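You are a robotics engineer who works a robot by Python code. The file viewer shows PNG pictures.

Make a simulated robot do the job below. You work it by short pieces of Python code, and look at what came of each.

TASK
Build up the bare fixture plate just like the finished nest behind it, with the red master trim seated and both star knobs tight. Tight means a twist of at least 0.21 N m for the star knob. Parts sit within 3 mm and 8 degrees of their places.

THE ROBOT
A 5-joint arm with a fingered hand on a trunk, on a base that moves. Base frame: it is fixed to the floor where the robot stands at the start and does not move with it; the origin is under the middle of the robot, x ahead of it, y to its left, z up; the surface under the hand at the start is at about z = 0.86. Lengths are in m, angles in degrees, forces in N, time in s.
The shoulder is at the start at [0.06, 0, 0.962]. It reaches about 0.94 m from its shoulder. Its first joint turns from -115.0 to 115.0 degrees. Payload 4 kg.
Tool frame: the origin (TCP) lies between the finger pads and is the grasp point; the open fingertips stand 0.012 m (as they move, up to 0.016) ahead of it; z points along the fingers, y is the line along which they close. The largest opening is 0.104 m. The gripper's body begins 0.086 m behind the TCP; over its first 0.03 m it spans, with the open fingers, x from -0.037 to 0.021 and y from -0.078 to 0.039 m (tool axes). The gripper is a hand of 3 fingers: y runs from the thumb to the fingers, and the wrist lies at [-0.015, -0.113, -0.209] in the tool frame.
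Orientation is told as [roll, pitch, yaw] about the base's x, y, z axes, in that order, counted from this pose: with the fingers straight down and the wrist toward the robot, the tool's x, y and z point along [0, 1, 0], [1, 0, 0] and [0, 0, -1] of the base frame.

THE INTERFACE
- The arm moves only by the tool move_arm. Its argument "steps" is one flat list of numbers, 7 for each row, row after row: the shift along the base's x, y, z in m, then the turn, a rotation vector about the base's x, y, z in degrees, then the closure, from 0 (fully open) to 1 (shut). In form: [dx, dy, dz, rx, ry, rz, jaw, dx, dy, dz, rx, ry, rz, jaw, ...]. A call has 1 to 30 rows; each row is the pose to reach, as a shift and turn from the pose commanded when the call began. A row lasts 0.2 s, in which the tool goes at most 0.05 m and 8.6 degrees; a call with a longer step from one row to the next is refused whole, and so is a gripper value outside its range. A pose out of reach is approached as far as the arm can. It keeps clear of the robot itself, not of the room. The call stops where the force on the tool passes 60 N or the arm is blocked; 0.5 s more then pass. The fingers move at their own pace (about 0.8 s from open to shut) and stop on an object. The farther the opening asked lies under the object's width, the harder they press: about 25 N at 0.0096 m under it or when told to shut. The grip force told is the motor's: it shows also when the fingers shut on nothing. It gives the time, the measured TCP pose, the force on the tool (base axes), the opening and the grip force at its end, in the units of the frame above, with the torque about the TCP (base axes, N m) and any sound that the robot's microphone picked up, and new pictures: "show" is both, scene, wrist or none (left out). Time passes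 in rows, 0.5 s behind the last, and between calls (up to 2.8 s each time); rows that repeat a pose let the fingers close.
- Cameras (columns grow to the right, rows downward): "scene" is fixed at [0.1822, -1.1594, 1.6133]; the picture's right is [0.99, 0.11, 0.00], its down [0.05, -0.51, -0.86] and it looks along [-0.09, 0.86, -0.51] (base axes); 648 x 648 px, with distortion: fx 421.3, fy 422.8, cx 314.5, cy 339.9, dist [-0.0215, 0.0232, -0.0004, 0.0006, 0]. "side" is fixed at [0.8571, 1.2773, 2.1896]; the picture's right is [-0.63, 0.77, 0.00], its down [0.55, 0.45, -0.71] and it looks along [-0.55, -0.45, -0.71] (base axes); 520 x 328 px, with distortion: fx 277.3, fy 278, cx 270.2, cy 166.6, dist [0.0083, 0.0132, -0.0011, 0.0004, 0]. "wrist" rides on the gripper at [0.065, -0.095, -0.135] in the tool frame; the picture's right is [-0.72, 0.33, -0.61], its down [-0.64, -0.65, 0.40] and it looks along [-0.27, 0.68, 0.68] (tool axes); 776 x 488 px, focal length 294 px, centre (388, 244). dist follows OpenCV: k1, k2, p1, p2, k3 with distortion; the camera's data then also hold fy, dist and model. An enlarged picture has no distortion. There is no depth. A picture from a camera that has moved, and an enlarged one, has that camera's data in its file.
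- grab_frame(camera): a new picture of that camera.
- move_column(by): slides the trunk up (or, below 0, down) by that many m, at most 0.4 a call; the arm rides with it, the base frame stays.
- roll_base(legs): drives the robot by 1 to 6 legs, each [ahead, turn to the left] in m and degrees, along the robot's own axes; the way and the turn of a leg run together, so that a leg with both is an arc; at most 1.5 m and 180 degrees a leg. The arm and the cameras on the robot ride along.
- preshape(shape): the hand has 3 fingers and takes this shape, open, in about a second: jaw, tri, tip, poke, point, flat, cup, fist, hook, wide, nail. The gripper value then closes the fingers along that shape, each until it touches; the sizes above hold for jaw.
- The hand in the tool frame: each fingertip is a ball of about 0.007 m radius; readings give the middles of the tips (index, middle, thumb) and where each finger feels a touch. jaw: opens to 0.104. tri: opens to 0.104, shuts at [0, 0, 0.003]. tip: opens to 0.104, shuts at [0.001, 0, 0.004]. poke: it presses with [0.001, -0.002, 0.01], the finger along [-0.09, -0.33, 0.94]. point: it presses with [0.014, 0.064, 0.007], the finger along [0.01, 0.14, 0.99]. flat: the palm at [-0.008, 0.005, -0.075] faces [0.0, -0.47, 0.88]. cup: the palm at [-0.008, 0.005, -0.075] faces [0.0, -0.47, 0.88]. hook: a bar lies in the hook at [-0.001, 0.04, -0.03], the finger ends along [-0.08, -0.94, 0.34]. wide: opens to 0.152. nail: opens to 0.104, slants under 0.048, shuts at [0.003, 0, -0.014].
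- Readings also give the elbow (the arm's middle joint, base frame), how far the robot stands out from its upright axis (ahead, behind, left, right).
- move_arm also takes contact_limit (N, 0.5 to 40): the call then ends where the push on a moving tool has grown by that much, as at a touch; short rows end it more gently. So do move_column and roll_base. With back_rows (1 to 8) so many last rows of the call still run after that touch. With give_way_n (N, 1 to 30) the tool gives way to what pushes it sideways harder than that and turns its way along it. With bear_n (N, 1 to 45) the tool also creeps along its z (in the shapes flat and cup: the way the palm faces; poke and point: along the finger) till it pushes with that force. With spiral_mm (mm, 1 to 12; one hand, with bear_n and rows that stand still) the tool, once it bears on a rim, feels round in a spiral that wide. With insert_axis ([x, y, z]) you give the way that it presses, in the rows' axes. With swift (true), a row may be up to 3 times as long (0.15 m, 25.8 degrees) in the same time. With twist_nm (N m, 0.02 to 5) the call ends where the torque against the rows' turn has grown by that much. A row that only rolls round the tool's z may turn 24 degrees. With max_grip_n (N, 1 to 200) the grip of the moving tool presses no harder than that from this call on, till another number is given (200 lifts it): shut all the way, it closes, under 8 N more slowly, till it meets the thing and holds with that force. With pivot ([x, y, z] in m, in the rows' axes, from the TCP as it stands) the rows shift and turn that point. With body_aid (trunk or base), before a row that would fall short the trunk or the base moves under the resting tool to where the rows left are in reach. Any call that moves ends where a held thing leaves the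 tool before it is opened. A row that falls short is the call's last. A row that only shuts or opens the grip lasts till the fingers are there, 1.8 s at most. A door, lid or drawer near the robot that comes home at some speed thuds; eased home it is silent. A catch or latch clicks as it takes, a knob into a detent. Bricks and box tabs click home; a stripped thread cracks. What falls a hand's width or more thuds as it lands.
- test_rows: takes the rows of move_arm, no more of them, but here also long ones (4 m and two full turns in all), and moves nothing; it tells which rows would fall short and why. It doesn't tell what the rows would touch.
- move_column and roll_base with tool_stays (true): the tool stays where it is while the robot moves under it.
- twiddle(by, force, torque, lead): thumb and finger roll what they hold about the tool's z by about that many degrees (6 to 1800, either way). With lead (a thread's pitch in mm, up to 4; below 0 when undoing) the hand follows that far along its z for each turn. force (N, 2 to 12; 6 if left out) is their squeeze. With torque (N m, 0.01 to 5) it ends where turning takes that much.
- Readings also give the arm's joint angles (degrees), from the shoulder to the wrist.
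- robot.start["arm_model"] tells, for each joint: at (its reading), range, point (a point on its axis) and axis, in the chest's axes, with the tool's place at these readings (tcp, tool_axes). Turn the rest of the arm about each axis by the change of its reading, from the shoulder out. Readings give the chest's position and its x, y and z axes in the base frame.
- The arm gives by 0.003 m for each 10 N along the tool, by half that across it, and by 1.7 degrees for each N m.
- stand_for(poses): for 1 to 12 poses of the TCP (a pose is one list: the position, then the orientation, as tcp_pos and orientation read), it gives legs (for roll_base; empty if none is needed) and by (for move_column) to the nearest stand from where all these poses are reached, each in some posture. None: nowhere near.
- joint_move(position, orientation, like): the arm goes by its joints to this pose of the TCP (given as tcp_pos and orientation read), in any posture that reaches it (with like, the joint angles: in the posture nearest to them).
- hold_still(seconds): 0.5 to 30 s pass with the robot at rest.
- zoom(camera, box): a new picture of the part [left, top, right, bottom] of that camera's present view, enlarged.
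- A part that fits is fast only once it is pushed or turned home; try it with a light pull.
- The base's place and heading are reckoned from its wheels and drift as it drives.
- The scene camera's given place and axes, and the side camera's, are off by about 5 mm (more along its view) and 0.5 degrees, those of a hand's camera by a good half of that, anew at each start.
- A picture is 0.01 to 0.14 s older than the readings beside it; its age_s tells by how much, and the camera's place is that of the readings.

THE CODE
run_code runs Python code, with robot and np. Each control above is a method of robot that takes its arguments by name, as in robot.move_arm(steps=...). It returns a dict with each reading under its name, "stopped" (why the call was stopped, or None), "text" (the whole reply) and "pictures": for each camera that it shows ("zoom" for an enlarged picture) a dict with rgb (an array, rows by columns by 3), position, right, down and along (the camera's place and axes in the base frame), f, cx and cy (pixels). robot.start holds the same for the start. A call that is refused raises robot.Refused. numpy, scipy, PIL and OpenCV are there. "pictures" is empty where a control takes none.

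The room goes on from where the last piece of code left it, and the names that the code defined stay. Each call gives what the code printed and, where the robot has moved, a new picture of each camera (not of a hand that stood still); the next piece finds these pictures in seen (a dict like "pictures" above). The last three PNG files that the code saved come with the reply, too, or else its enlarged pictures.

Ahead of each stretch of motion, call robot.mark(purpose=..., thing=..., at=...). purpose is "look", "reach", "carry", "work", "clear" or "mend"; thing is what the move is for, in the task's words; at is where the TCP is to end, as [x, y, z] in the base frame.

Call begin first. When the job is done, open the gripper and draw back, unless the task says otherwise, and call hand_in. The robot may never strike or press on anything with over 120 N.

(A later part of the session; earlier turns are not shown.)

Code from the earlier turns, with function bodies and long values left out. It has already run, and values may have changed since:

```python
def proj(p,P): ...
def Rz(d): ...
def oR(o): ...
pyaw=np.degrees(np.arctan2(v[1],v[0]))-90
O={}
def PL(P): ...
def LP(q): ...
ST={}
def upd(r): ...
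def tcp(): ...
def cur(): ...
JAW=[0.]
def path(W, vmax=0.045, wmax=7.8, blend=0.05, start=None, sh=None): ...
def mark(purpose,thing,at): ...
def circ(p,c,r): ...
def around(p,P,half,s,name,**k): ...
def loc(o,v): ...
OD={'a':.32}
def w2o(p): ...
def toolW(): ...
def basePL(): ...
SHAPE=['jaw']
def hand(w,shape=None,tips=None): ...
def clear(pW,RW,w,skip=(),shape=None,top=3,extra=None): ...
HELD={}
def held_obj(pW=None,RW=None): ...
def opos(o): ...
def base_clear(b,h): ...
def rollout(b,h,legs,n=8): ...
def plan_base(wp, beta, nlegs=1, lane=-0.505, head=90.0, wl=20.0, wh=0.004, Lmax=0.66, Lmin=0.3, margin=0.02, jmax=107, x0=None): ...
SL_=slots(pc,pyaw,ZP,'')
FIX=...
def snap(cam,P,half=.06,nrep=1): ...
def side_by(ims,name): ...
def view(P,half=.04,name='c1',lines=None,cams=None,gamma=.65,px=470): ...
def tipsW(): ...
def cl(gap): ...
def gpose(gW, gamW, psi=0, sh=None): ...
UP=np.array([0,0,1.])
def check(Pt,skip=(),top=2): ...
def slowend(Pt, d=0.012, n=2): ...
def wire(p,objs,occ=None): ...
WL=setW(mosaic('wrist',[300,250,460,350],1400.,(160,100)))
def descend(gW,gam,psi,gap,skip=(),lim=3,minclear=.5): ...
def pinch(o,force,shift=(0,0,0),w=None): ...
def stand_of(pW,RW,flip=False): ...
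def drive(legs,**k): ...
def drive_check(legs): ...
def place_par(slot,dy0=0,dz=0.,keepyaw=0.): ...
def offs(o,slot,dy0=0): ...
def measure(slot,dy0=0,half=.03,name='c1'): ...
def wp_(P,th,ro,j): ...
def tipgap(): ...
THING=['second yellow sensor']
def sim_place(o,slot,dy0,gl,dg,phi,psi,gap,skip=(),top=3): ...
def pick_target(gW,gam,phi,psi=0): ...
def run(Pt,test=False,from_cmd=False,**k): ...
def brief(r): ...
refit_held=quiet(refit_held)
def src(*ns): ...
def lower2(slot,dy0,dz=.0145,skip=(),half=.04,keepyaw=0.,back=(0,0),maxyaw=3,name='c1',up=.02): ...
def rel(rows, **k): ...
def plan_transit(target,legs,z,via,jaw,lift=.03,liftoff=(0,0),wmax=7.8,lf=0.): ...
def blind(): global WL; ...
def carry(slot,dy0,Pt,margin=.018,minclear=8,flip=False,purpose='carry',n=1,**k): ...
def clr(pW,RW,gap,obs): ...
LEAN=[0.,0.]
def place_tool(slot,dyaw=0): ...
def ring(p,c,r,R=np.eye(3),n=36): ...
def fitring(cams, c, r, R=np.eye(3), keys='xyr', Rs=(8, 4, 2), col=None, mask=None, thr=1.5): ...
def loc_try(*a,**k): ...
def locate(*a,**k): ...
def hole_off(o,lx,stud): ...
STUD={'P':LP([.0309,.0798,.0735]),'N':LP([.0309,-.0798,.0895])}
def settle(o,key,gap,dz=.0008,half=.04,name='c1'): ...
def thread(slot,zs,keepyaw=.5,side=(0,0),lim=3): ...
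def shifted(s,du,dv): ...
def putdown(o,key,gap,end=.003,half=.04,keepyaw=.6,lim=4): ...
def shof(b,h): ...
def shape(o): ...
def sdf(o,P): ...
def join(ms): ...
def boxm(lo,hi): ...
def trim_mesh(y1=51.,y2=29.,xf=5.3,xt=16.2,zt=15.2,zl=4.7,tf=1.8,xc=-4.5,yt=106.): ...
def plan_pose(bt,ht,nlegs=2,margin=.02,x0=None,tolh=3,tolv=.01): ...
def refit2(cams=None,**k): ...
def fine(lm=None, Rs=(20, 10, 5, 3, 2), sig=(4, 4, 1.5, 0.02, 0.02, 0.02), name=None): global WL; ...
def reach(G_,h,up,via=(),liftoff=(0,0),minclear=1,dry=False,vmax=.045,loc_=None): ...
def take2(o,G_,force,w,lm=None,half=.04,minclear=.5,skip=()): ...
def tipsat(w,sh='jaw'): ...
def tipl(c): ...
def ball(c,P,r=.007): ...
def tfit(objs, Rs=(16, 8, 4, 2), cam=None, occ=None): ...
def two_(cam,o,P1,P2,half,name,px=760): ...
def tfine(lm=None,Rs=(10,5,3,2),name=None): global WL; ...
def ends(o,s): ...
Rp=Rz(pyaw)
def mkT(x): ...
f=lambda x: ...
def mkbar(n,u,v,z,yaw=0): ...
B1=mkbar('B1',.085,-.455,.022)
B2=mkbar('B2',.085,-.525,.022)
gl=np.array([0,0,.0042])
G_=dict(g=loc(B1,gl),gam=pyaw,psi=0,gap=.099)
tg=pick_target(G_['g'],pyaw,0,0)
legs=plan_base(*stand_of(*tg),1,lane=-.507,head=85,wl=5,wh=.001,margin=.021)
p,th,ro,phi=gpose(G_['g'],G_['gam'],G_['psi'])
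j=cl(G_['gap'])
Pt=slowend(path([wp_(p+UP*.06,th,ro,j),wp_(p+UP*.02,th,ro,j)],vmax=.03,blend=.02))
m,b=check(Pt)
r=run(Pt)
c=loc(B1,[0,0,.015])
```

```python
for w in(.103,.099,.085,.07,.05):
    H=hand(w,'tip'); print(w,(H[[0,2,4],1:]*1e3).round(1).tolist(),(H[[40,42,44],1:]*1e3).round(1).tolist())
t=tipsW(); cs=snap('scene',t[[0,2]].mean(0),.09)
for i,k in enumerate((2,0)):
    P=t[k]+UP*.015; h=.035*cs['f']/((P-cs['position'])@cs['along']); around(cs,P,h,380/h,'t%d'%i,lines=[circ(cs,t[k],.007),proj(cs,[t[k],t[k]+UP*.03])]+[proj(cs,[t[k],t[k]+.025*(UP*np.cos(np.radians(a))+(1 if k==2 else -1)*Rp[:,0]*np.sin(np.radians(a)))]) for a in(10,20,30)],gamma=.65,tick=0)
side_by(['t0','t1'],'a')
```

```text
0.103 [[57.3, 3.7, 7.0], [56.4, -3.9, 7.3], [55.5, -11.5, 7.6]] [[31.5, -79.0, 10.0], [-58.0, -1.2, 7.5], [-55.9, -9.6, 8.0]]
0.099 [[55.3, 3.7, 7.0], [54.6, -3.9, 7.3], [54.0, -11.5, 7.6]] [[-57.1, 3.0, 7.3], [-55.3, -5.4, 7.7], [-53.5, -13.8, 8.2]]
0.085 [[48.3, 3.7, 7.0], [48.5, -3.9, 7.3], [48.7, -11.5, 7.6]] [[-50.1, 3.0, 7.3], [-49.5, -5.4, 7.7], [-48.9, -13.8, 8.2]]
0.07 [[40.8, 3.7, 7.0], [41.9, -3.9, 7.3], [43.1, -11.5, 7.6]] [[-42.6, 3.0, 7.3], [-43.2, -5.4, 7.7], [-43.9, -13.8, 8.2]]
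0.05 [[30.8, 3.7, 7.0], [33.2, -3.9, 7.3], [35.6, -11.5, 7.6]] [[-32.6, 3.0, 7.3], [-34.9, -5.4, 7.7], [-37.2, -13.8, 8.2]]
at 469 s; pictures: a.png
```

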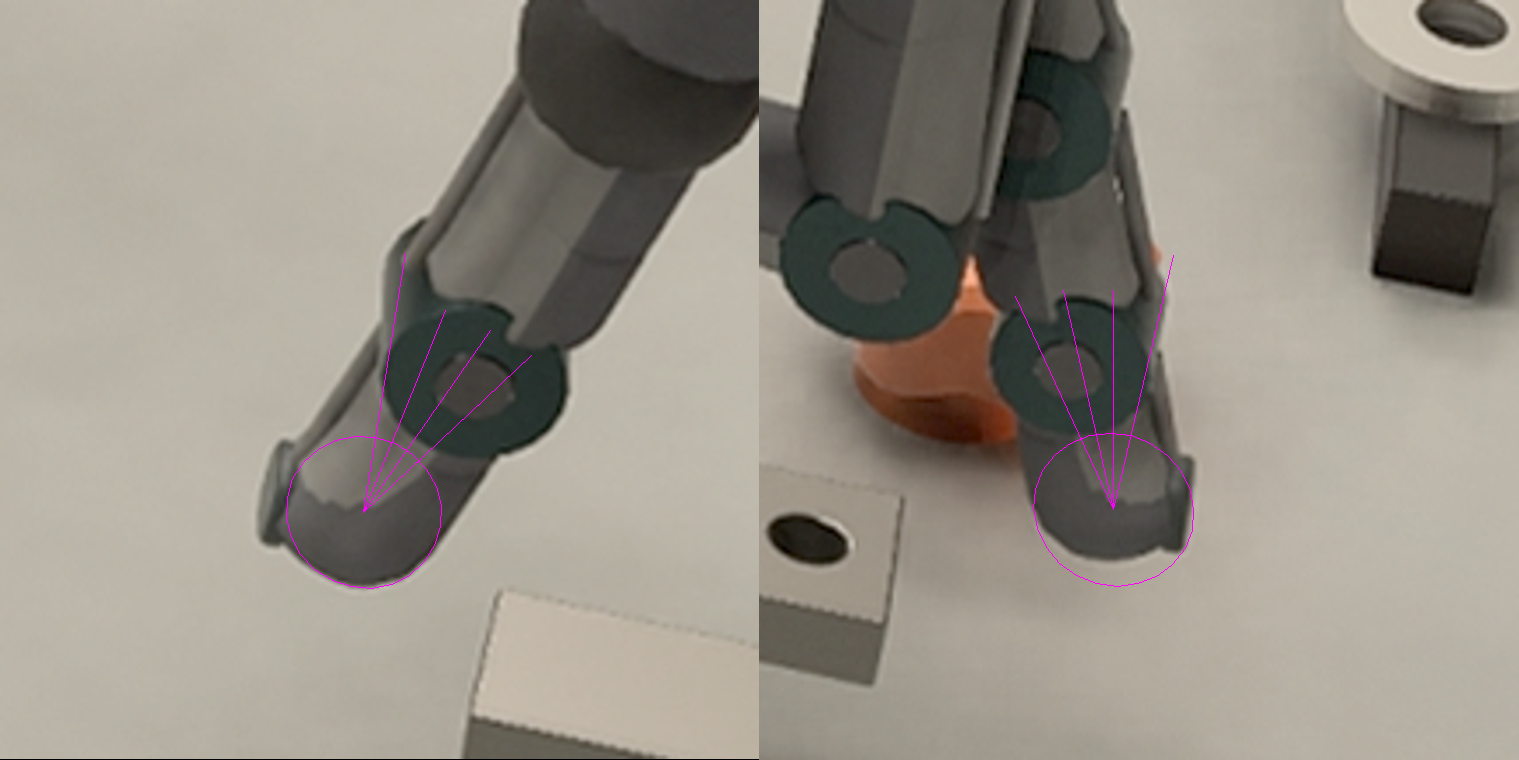

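```python
G_['g']=loc(B1,[0,0,.0015])
r=descend(G_['g'],G_['gam'],G_['psi'],G_['gap'],minclear=0); assert not r['stopped']
tfine([B1,B2]); t=((tipsW()-opos(B1))@oR(B1))[[0,2]]; print((t*1e3).round(1)); d=np.array([0,0,.0015])-t.mean(0); d[2]*=.7; assert np.linalg.norm(d)<.004
r=pinch(B1,7,Rz(pyaw-OD['a'])@d,.086); print(r['touch']); HELD['w']=tipgap()-.002
blind(); cams=refit_held(half=.07,name=None); print('tips in part',((tipsW()-opos(B1))@oR(B1)*1e3).round(1)[[0,2]]); print(PL(opos(B1)),B1['yaw']-pyaw,B1['rx'],B1['ry'])
c=loc(B1,[0,0,.015]); view(c,.07,'a',lambda k:[circ(k,t,.007) for t in tipsW()[[0,2]]]+wire(k,[B1]),px=560,cams=cams)
```

```text
clear: B1/7 B1/6 B1/5
t 470.2 F [0.4, 0.7, -0.5] w 0.0987 g 0.1 j [76, 50, 106, -13, 1] 
tfit [-0.3 -0.3  0.5] n 203 med 0.73
[[ 58.   -0.6   1.7]
 [-56.9   0.6   3.2]]
t 472.4 F [1.4, -0.1, 0.4] w 0.0928 g 7.0 j [76, 50, 106, -13, 1] 
    tips [[0.0005, 0.0478, 0.0053], [-0.0095, -0.0029, -0.0577], [0.0001, -0.0499, 0.004]]
[[0.0009, 0.0422, -0.002], None, [0.0008, -0.0432, -0.0023]]
B1 n [100, 92, 121] med [0.23, 0.5, 0.43] hand shift [-0.1  0.4 -0.1] | in-hand change [-0.7 -0.7 -0.6] [ 0.9  1.3 -0.5]
tips in part [[ 48.7   0.5  -0.7]
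 [-49.    1.2  -0.7]]
[ 0.0837 -0.4552  0.0224] 0.5342319983904176 1.4405147970350467 0.5033609835039837
at 472 s; pictures: scene, wrist, side, a.png
```

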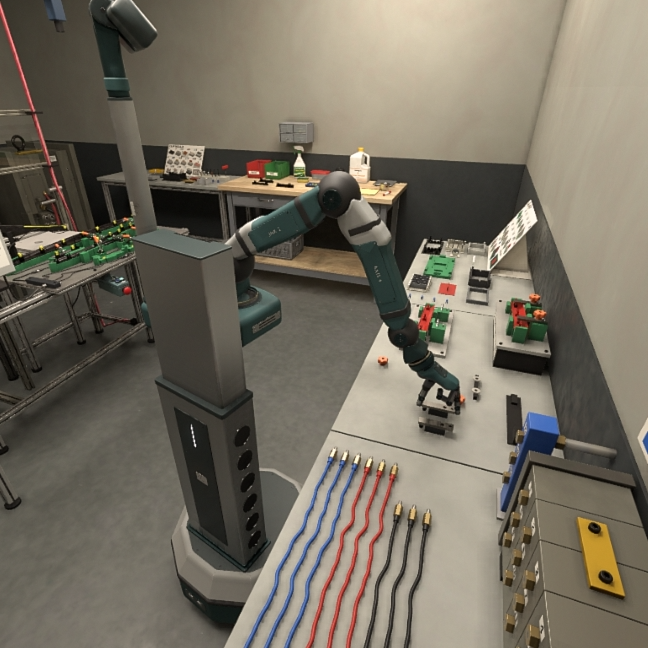

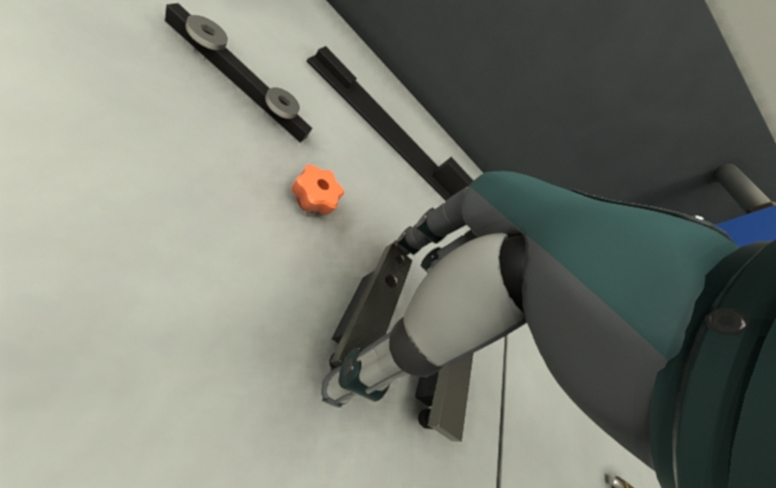

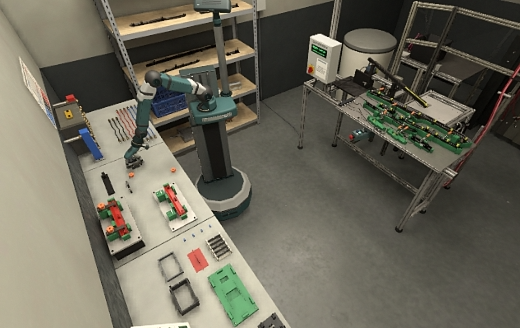

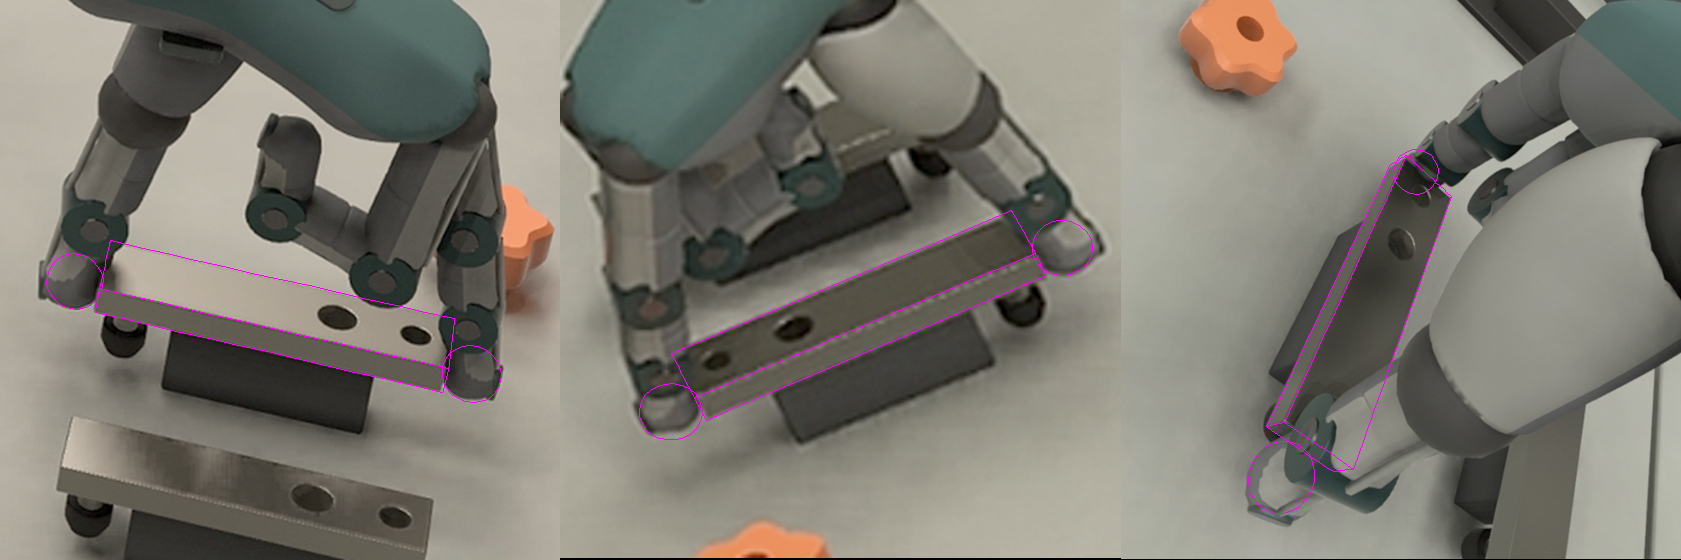

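```python
slot=SL_['barP']; tg=place_tool(slot,0); print(stand_of(*tg))
legs=plan_base(*stand_of(*tg),1,lane=-.505,head=95,wl=5,wh=.001,margin=.02)
Pt,m,b=plan_transit(tg,legs,.135,[],JAW[0],lift=.05); assert not b
mark('carry',THING[0],w2o(tg[0])); r=run(Pt); assert not r['stopped']; print(r['fingertips'],r['touch'])
blind(); cams=refit_held(half=.07,name=None,Rs=(12,8,4,2)); cams=refit_held(half=.07,name='b'); print('tips in part',((tipsW()-opos(B1))@oR(B1)*1e3).round(1)[[0,2]]); offs(B1,slot)
tg=place_tool(slot,0); print(stand_of(*tg))
```

```text
(array([-0.0999,  0.0698,  0.2613]), np.float64(-1.8084552283048652))
no base plan
prepose [0.0165 0.0804 0.135 ] 156.7 48.3 res -30.61
clear: bar1/17 bar1/30 K2/50 K2/50 K2/62 table/79 table/82 table/86 G7/58 CH/45 CH/37 CH/41 G11/65 studP/54 studP/42 studP/42
16 rows
t 475.9 F [0.8, 0.6, -1.2] w 0.0927 g 7.0 j [32, 66, 47, 44, 48] 
[[0.0005, 0.0478, 0.0053], [-0.0087, -0.0032, -0.0587], [0.0001, -0.0499, 0.004]] [[0.0009, 0.0418, -0.0012], None, [0.0, -0.0424, -0.0025]]
B1 n [101, 94, 123] med [0.2, 0.32, 0.63] hand shift [ 0.3 -0.8  0.2] | in-hand change [-0.1 -0.1 -0.1] [ 0.2 -1.2  0.1]
B1 n [100, 94, 124] med [0.23, 0.25, 0.54] hand shift [ 0.2 -0.1  0.2] | in-hand change [-0.1  0.1  0.3] [ 0. -0. -0.]
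tips in part [[ 48.8   0.8  -0.3]
 [-49.    1.2  -0.7]]
off slot mm [-1.1 -0.2 82.8] yaw 2.9 lean u,v [ 21.2 -15.7]
(array([-0.1009,  0.0653,  0.2607]), np.float64(-0.12901748461510465))
at 476 s; pictures: scene, wrist, side, b.png
```

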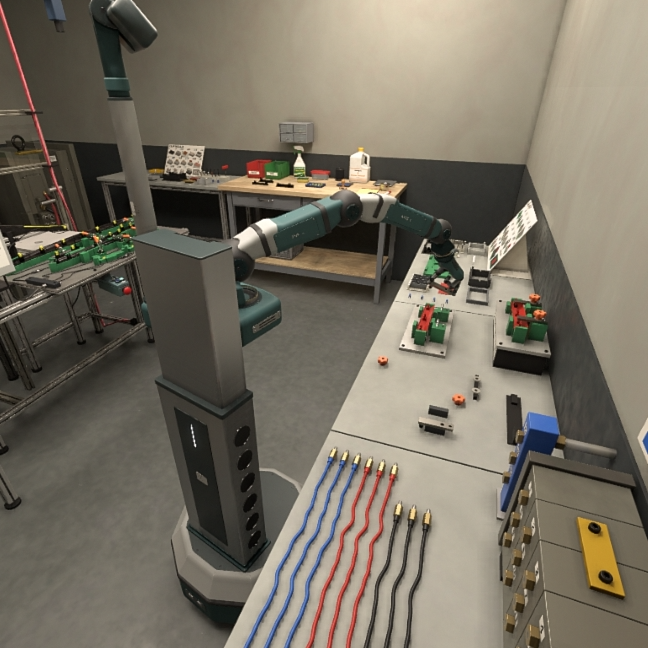

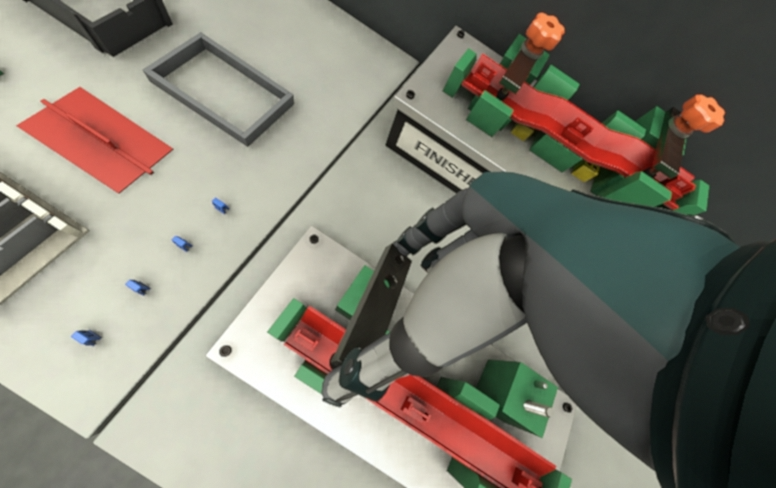

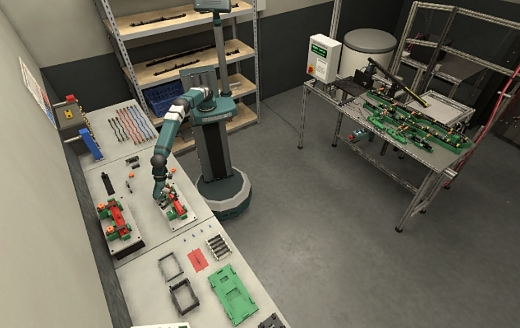

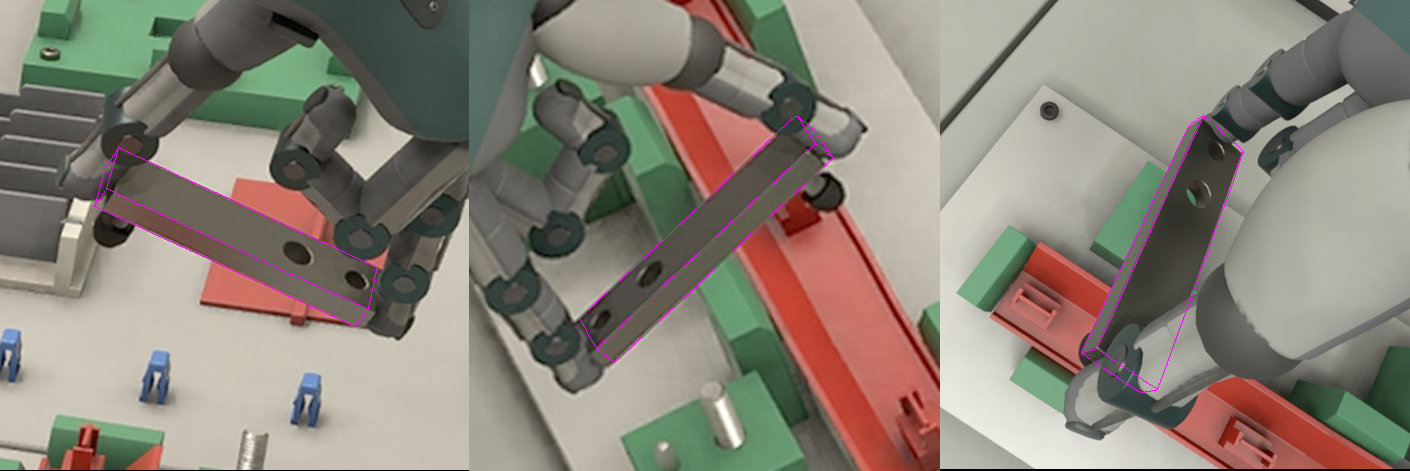

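```python
locate(False,Rs=(16,8,4,2)); print(basePL()); held_obj()
tg=place_tool(slot,0)
for kw in(dict(nlegs=1,margin=.016,jmax=111),dict(nlegs=2,margin=.02,jmax=108)):
    legs=plan_base(*stand_of(*tg),lane=-.505,head=95,wl=5,wh=.001,**kw)
    if legs: print([ (b.round(3).tolist(),round(h,1),round(base_clear(b,h),3)) for b,h in rollout(*basePL(),legs,6)])
print([[round(base_clear(np.array([u,v]),95),3) for u in(-.47,-.49,-.505)] for v in(-.05,0,.05)])
```

```text
tool corr [2.7 0.6 1.2] [ 0.23 -0.04 -0.4 ] dz 1.7 base [-0.5048 -0.5285] 75.81
(array([-0.5048, -0.5285]), np.float64(75.81420719056246))
legs [[0.5409, 26.24]] end [-0.495  0.008] 102.1 wrist r 0.407 clear 0.019 cost 0.57
[([-0.486, -0.44], np.float64(80.2), np.float64(0.022)), ([-0.474, -0.351], np.float64(84.6), np.float64(0.046)), ([-0.469, -0.261], np.float64(88.9), np.float64(0.104)), ([-0.471, -0.171], np.float64(93.3), np.float64(0.119)), ([-0.479, -0.081], np.float64(97.7), np.float64(0.061)), ([-0.495, 0.008], np.float64(102.1), np.float64(0.037))]
legs [[0.2083, 15.4], [0.3294, 4.54]] end [-0.501  0.007] 95.8 wrist r 0.407 clear 0.02 cost 0.56
[([-0.497, -0.495], np.float64(78.4), np.float64(0.023)), ([-0.491, -0.461], np.float64(80.9), np.float64(0.023)), ([-0.486, -0.426], np.float64(83.5), np.float64(0.02)), ([-0.483, -0.392], np.float64(86.1), np.float64(0.028)), ([-0.481, -0.357], np.float64(88.6), np.float64(0.053)), ([-0.481, -0.322], np.float64(91.2), np.float64(0.076)), ([-0.483, -0.267], np.float64(92.0), np.float64(0.109)), ([-0.485, -0.212], np.float64(92.7), np.float64(0.152)), ([-0.488, -0.158], np.float64(93.5), np.float64(0.123)), ([-0.492, -0.103], np.float64(94.2), np.float64(0.089)), ([-0.496, -0.048], np.float64(95.0), np.float64(0.054)), ([-0.501, 0.007], np.float64(95.8), np.float64(0.035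))]
[[np.float64(0.036), np.float64(0.051), np.float64(0.062)], [np.float64(0.003), np.float64(0.023), np.float64(0.038)], [np.float64(-0.002), np.float64(0.018), np.float64(0.033)]]
at 476 s; pictures: c0.png
```

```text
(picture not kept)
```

```python
legs=plan_base(*stand_of(*tg),1,lane=-.505,head=95,wl=5,wh=.001,margin=.016,jmax=111); assert legs
mark('carry',THING[0],tcp()[0])
r=drive(legs,tool_stays=True); print(r['text'][:1100])
locate(False,Rs=(40,20,10,5,3,2)); cams=refit_held(half=.07,name='b',Rs=(12,8,4,2)); print('tips in part',((tipsW()-opos(B1))@oR(B1)*1e3).round(1)[[0,2]]); offs(B1,slot); print('yaw left',place_par(slot,0,.03)[3])
```

```text
legs [[0.5409, 26.24]] end [-0.495  0.008] 102.1 wrist r 0.407 clear 0.019 cost 0.57
t 477.4 F [-0.5, 0.9, -1.4] w 0.0927 g 7.0 j [34, 60, 59, 38, 47]  cut short: leg 1
    base by wheels [-0.497 -0.496] 77.5
time_s: 477.4
tcp_pos: [0.5172, 0.2398, 0.9972]
orientation: [17.7, 19.8, -14.9]
wrist_force: [-0.5, 0.9, -1.4]
ft_torque: [0.02, 0.0, 0.02]
gripper_width: 0.0927
grasp_force: 7.0
shape: tip
fingertips: [[0.0005, 0.0478, 0.0053], [-0.0087, -0.0032, -0.0587], [0.0001, -0.0499, 0.004]]
touch: [[0.0007, 0.0418, -0.0011], -, [-0.0002, -0.0426, -0.0031]]
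joint angles: [34.5, 59.5, 0.0, 59.4, 0.0, 37.9, 46.8]
elbow: [0.1553, 0.0464, 1.3553]
trunk travel left (down, up): [-0.731, 0.259]
robot x, y, heading: [-0.1605, -0.1298, 57.9]
stands out: [0.698, 0.286, 0.326, 0.455]
chest position: [-0.1614, -0.1286, 1.2174]
chest axes: [[0.5313, 0.8472, -0.0004], [-0.8472, 0.5313, 0.0001], [0.0003, 0.0002, 1.0]]
cut short: leg 1
tool corr [ 0.2  2.6 -1.4] [ 0.35 -0.17 -0.02] dz 0.3 base [-0.4969 -0.4932] 77.43
B1 n [107, 99, 125] med [0.38, 0.16, 0.2] hand shift [-0.2 -0.   0.1] | in-hand change [-0.8  0.7  1.9] [ 0.  -0.2 -0.1]
tips in part [[ 48.1   1.5   1.6]
 [-49.6   2.2   1.1]]
off slot mm [ 1.3  1.2 81.7] yaw 2.4 lean u,v [ 20.8 -15.3]
Traceback (most recent call last):
  File "code223", line 4, in <module>
    locate(False,Rs=(40,20,10,5,3,2)); cams=refit_held(half=.07,name='b',Rs=(12,8,4,2)); print('tips in part',((tipsW()-opos(B1))@oR(B1)*1e3).round(1)[[0,2]]); offs(B1,slot); print('yaw left',place_par(slot,0,.03)[3])
                                                                                                                                                                                                ~~~~~~~~~^^^^^^^^^^^^
  File "code60", line 5, in place_par
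    d=brentq(lambda d:par(*pose(d))[2],-25,25); p,R=pose(d*(1-keepyaw)); th,ro,res=par(p,R); R2=solve(p,th,ro)[0]
ValueError: f(a) and f(b) must have different signs
at 477 s; pictures: scene, wrist, side, c0.png, b.png
```

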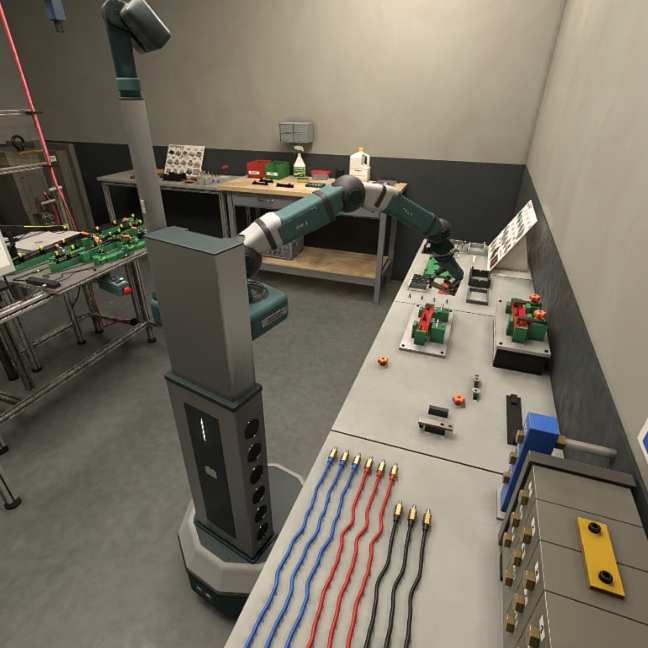

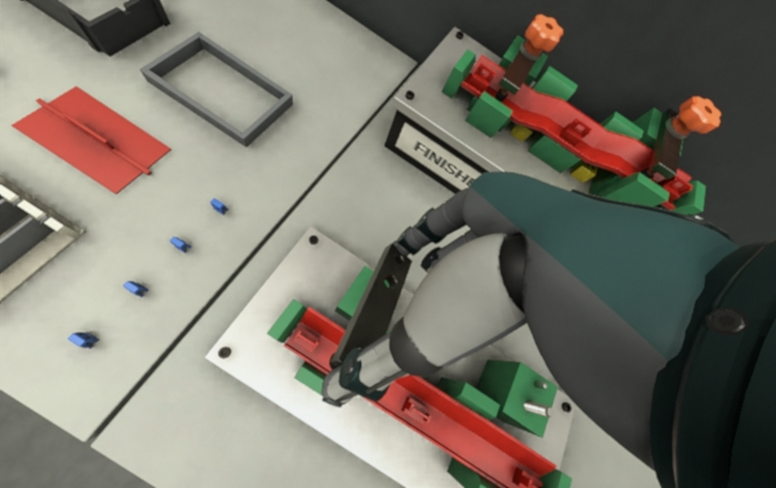

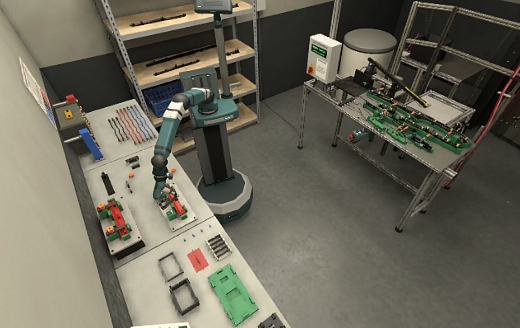

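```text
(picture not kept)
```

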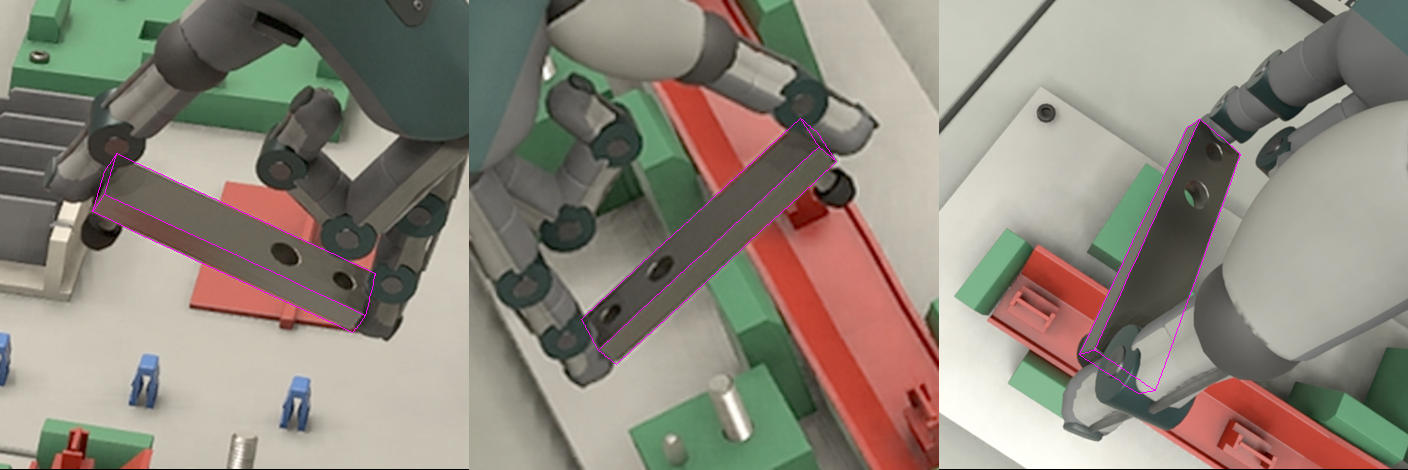

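```python
tg=place_tool(slot,0)
legs=plan_base(*stand_of(*tg),1,lane=-.505,head=95,wl=5,wh=.001,margin=.016,jmax=111); assert legs
Pt,m,b=plan_transit(tg,legs,.135,[],JAW[0],lift=0,wmax=8.3); assert not b and m>30
mark('mend',THING[0],w2o(tg[0])); r=run(Pt); assert not r['stopped']; print(r['touch'])
assert drive_check(legs)>30
mark('carry',THING[0],w2o(tg[0])); r=drive(legs); print(r['stopped'],r['touch'])
locate(False,Rs=(40,20,10,5,3,2),name='a'); cams=refit_held(half=.07,name='b',Rs=(12,8,4,2)); print('tips in part',((tipsW()-opos(B1))@oR(B1)*1e3).round(1)[[0,2]]); offs(B1,slot); print('yaw left',place_par(slot,0,.03)[3])
```

```text
legs [[0.5045, 24.49]] end [-0.494  0.007] 101.9 wrist r 0.405 clear 0.022 cost 0.54
prepose [-0.0023 -0.6375  0.135 ] 142.0 0.8 res 0.0
clear: studP/48 G1/63 studN/53 studN/33 studN/44 CH/74 G7/96 table/118 table/119 table/120 K2/116 bar1/102 B2/101 B2/94 B2/99 B2/119 table/124 table/124
18 rows
t 481.5 F [0.5, 0.6, -0.5] w 0.0935 g 7.2 j [102, 29, 122, -9, 1] 
[[0.0004, 0.0432, -0.0011], None, [-0.0005, -0.0425, -0.0019]]
drive: hand (60.8, 'studP') base [21, 62, 114, 112, 57, 36]
t 484.5 F [-0.3, -0.6, -0.7] w 0.0931 g 6.1 j [102, 30, 122, -9, 1] 
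    base by wheels [-0.494 -0.002] 102.0
None [[0.0014, 0.0429, -0.0016], None, [0.0007, -0.0423, -0.0022]]
tool corr [-0.2  7.4 -1. ] [ 0.2  -0.04  0.04] dz -0.6 base [-0.4945  0.0048] 102.04
B1 n [105, 103, 125] med [0.31, 0.32, 0.27] hand shift [-0.1  0.2 -0. ] | in-hand change [0.7 0.6 0.4] [-0.   3.3  0.5]
tips in part [[ 47.5   1.2   1.9]
 [-49.5   1.6   1.2]]
off slot mm [-0.2  0.  79. ] yaw -0.2 lean u,v [-0.1 -3.4]
yaw left 4.429869022414356
at 484 s; pictures: scene, wrist, side, c0.png, a.png, b.png
```

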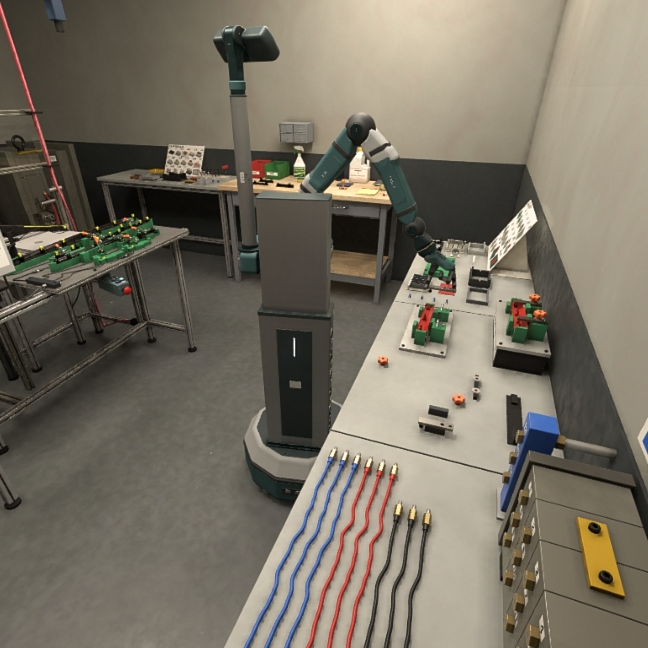

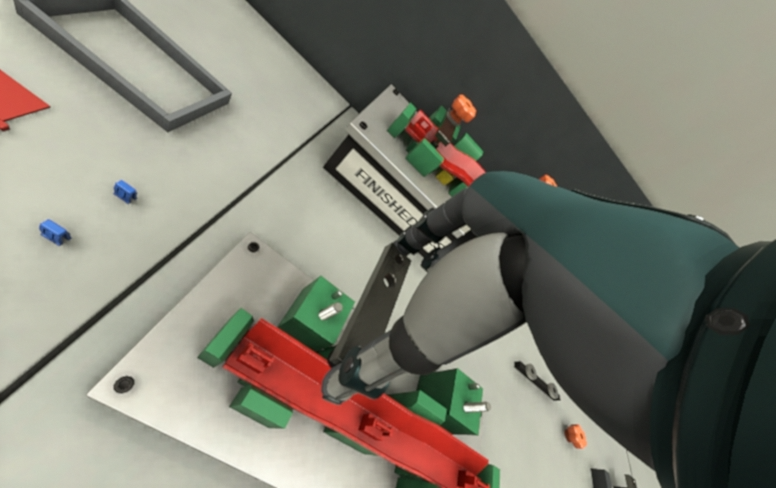

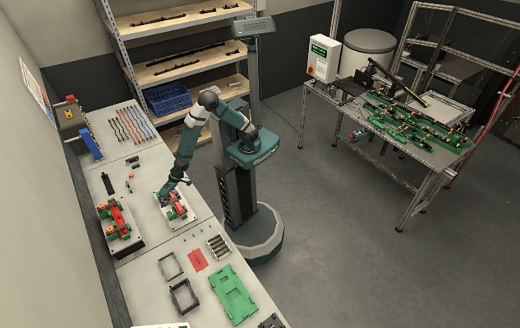

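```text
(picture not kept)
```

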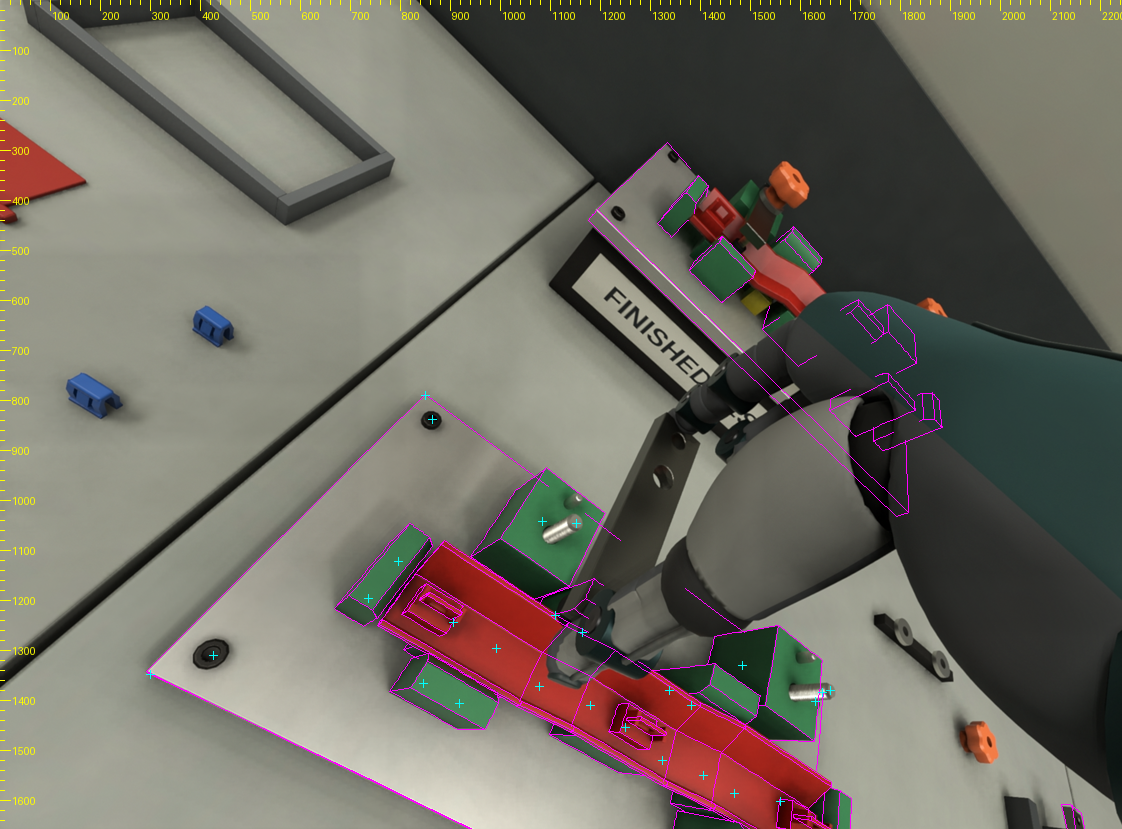

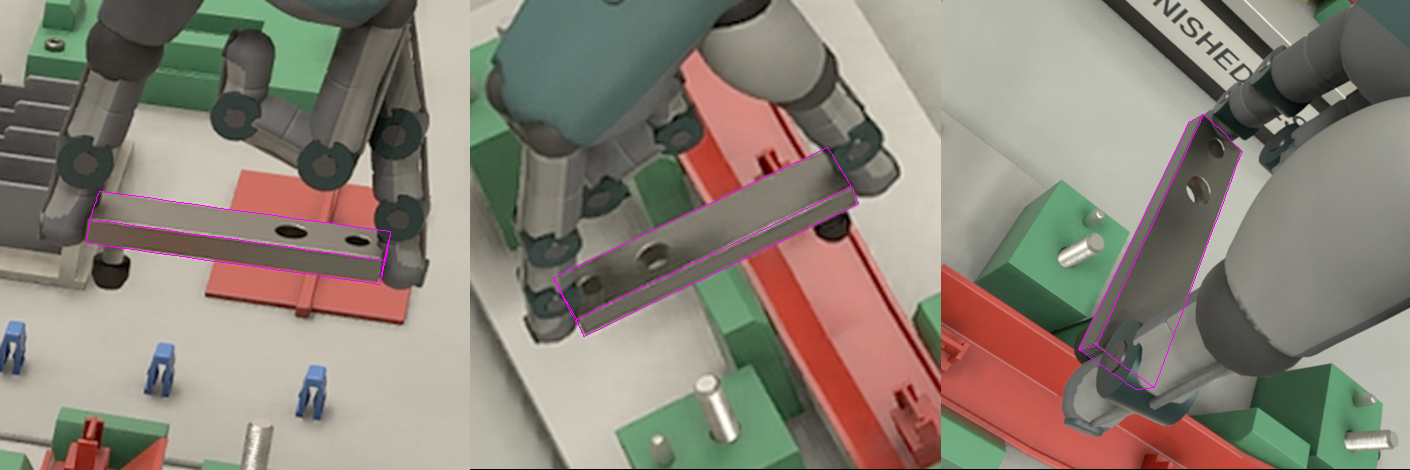

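```python
LEAN[:]=[0,-3.2]
d=lower2(slot,0,dz=.0275,half=.07,keepyaw=.8,name='b'); hole_off(B1,.0153,STUD['P']); print(ST['touch'])
def studl(k,key): return [ring(k,STUD[key],.003),ring(k,STUD[key]-UP*.002,.004),ring(k,STUD[key]-UP*.024,.004)]
def barl(k,b): return wire(k,[b])+[ring(k,loc(b,[lx,0,z]),r,oR(b)) for lx,r in((.0153,.0047),(.0343,.0036)) for z in(b['h'],)]
view(STUD['P'],.03,'a',lambda k:studl(k,'P')+barl(k,B1),px=560)
```

```text
yaw left -0.05
clear: studP/46 studP/32 studP/27 studP/25 studP/23 studP/22
t 485.9 F [-0.8, 0.8, -1.0] w 0.0941 g 7.5 j [102, 37, 120, -16, 1] 
[[0.0005, 0.0478, 0.0053], [-0.0087, -0.0032, -0.0587], [-0.0009, -0.0503, 0.0033]]
tool corr [-0.1  0.8 -0.4] [ 0.22 -0.05 -0.02] dz -0.9 base [-0.4957  0.0071] 102.03
B1 n [107, 103, 124] med [0.54, 0.46, 0.38] hand shift [-0.1 -0.2  0.4] | in-hand change [ 0.2 -0.6 -0.5] [-0.   0.8 -0.2]
off slot mm [-1.1  1.1 27.6] yaw 0.1 lean u,v [-0.1 -4. ]
B1 n [105, 102, 124] med [0.55, 0.4, 0.29] hand shift [-0.1 -0.1  0.2] | in-hand change [-0.1  0.1  0.2] [-0.1 -0.  -0. ]
off slot mm [-1.   0.9 27.7] yaw 0.1 lean u,v [-0.1 -4. ]
hole off stud tip [-1.   0.9  3.6]
[[0.0009, 0.0421, -0.0013], None, [0.0002, -0.042, -0.0007]]
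at 486 s; pictures: scene, wrist, side, c0.png, b.png, a.png
```

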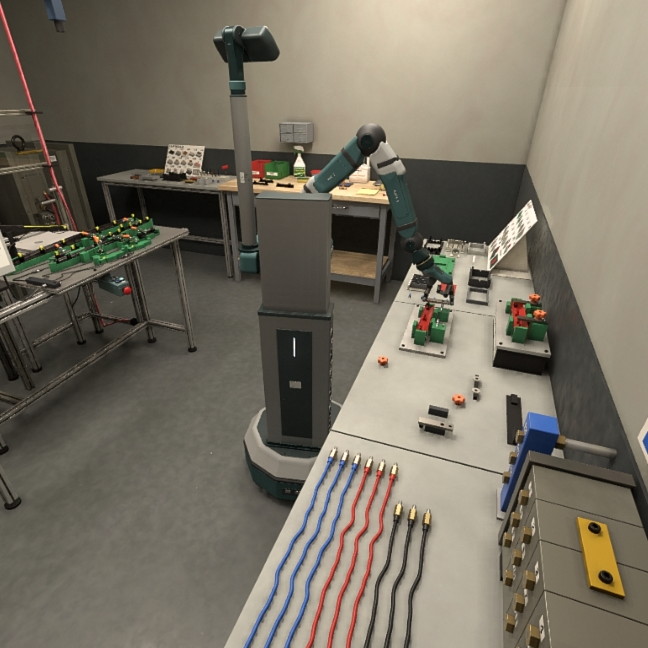

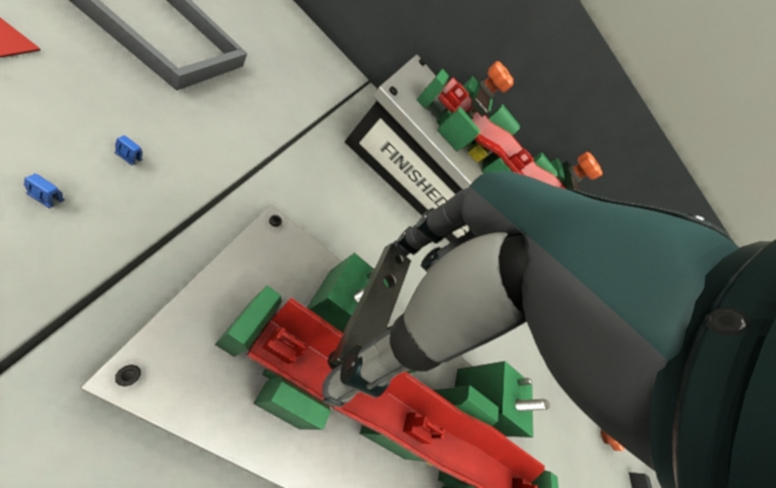

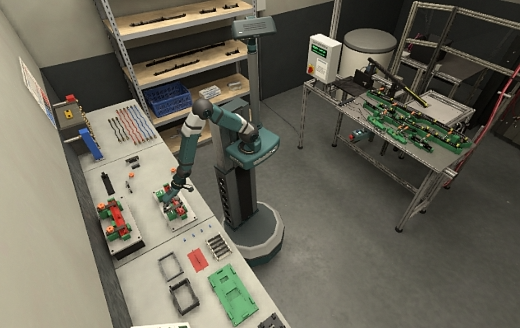

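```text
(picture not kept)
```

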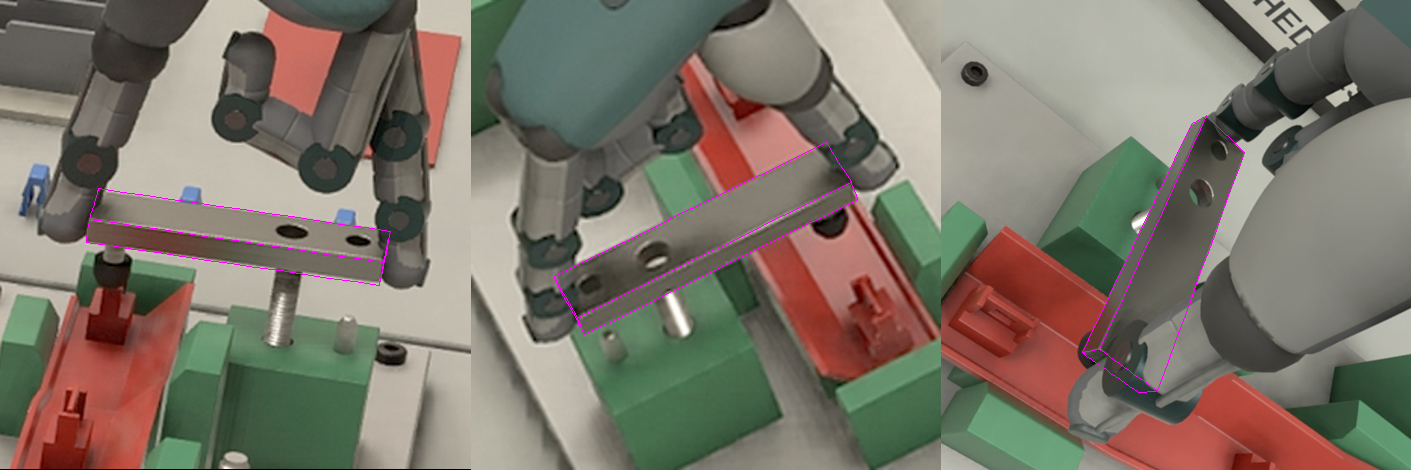

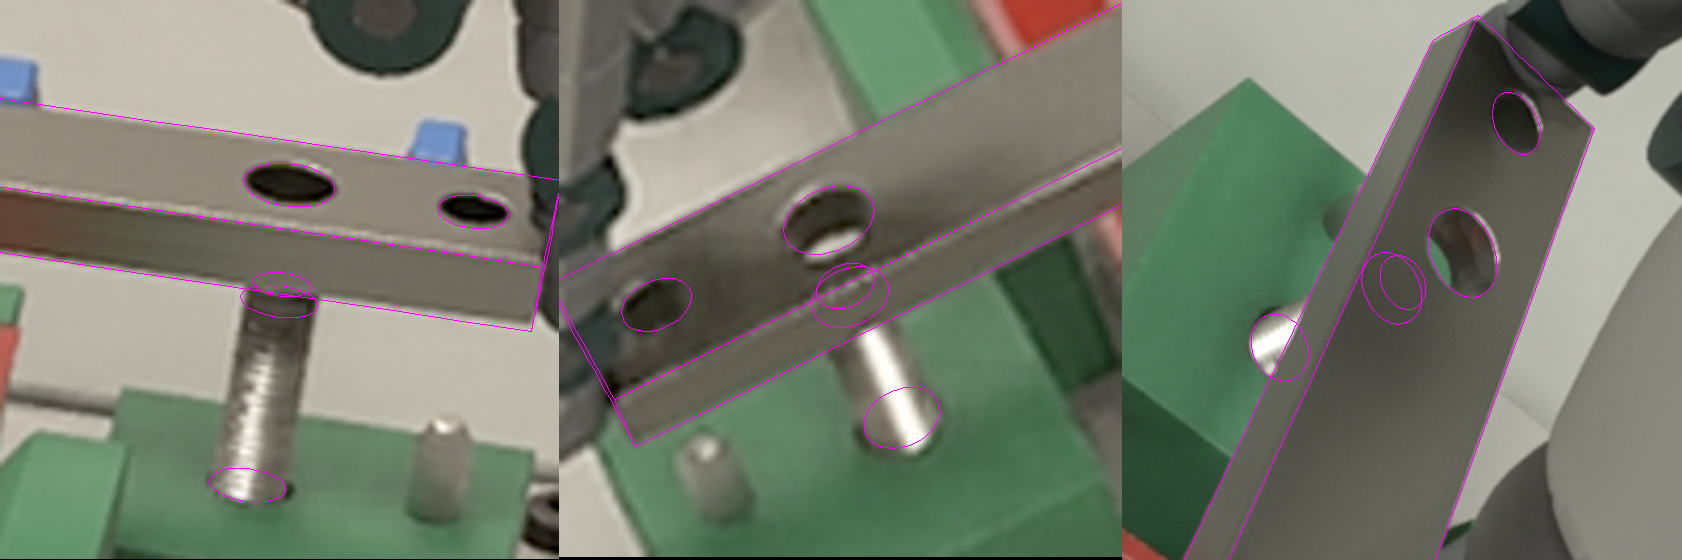

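```python
mark('work',THING[0],tcp()[0]-UP*.0235)
r=rel([(.0009,-.0007,-z*1e-3) for z in(1,2.5,4.5,7,11,15,17.5,20,22,23.5)],contact_limit=3); print(r['touch'])
d=measure(slot,0,.07,'b'); view(STUD['P']-UP*.015,.04,'a',lambda k:studl(k,'P')+barl(k,B1),px=560); print([PL(t).round(4) for t in tipsW()])
```

```text
t 488.4 F [0.4, -0.7, -1.0] w 0.093 g 7.2 j [102, 41, 119, -18, 1] 
[[0.001, 0.0419, -0.0006], None, [-0.0003, -0.0435, -0.0011]]
tool corr [ 2.  -1.9  1.2] [ 0.1  -0.06  0.01] dz 0.9 base [-0.4941  0.0047] 102.04
B1 n [99, 99, 123] med [0.67, 0.45, 0.24] hand shift [-0.   0.1  0.1] | in-hand change [-0.1  0.   0.5] [ 0.4 -3.1  0.4]
off slot mm [0.6 0.8 3. ] yaw -0.4 lean u,v [ 0.2 -1.1]
[array([0.0641, 0.0815, 0.0546]), array([0.0118, 0.0722, 0.1175]), array([-0.0326,  0.0816,  0.0539])]
at 488 s; pictures: scene, wrist, side, c0.png, b.png, a.png
```

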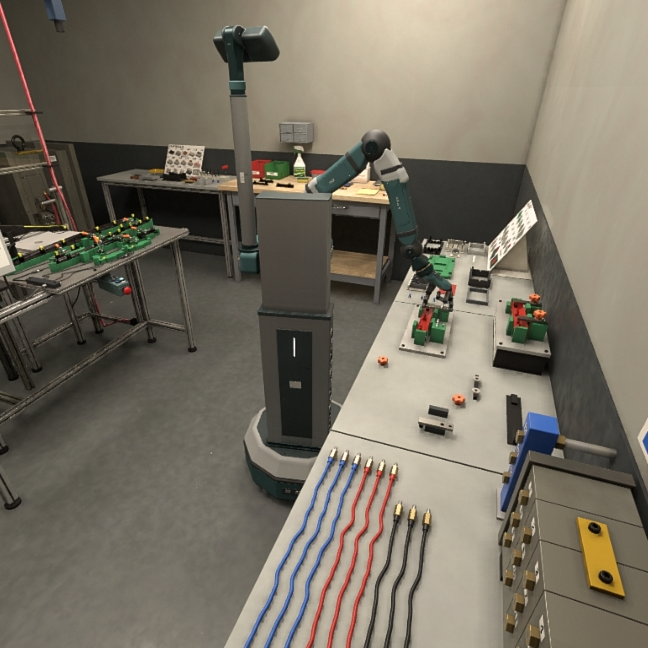

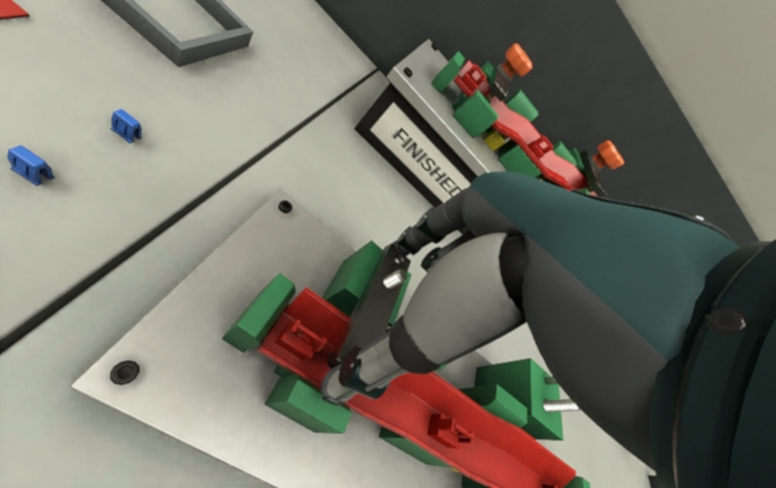

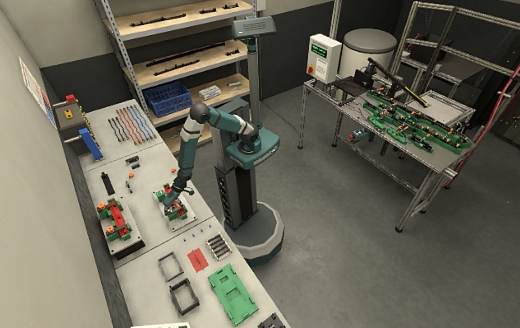

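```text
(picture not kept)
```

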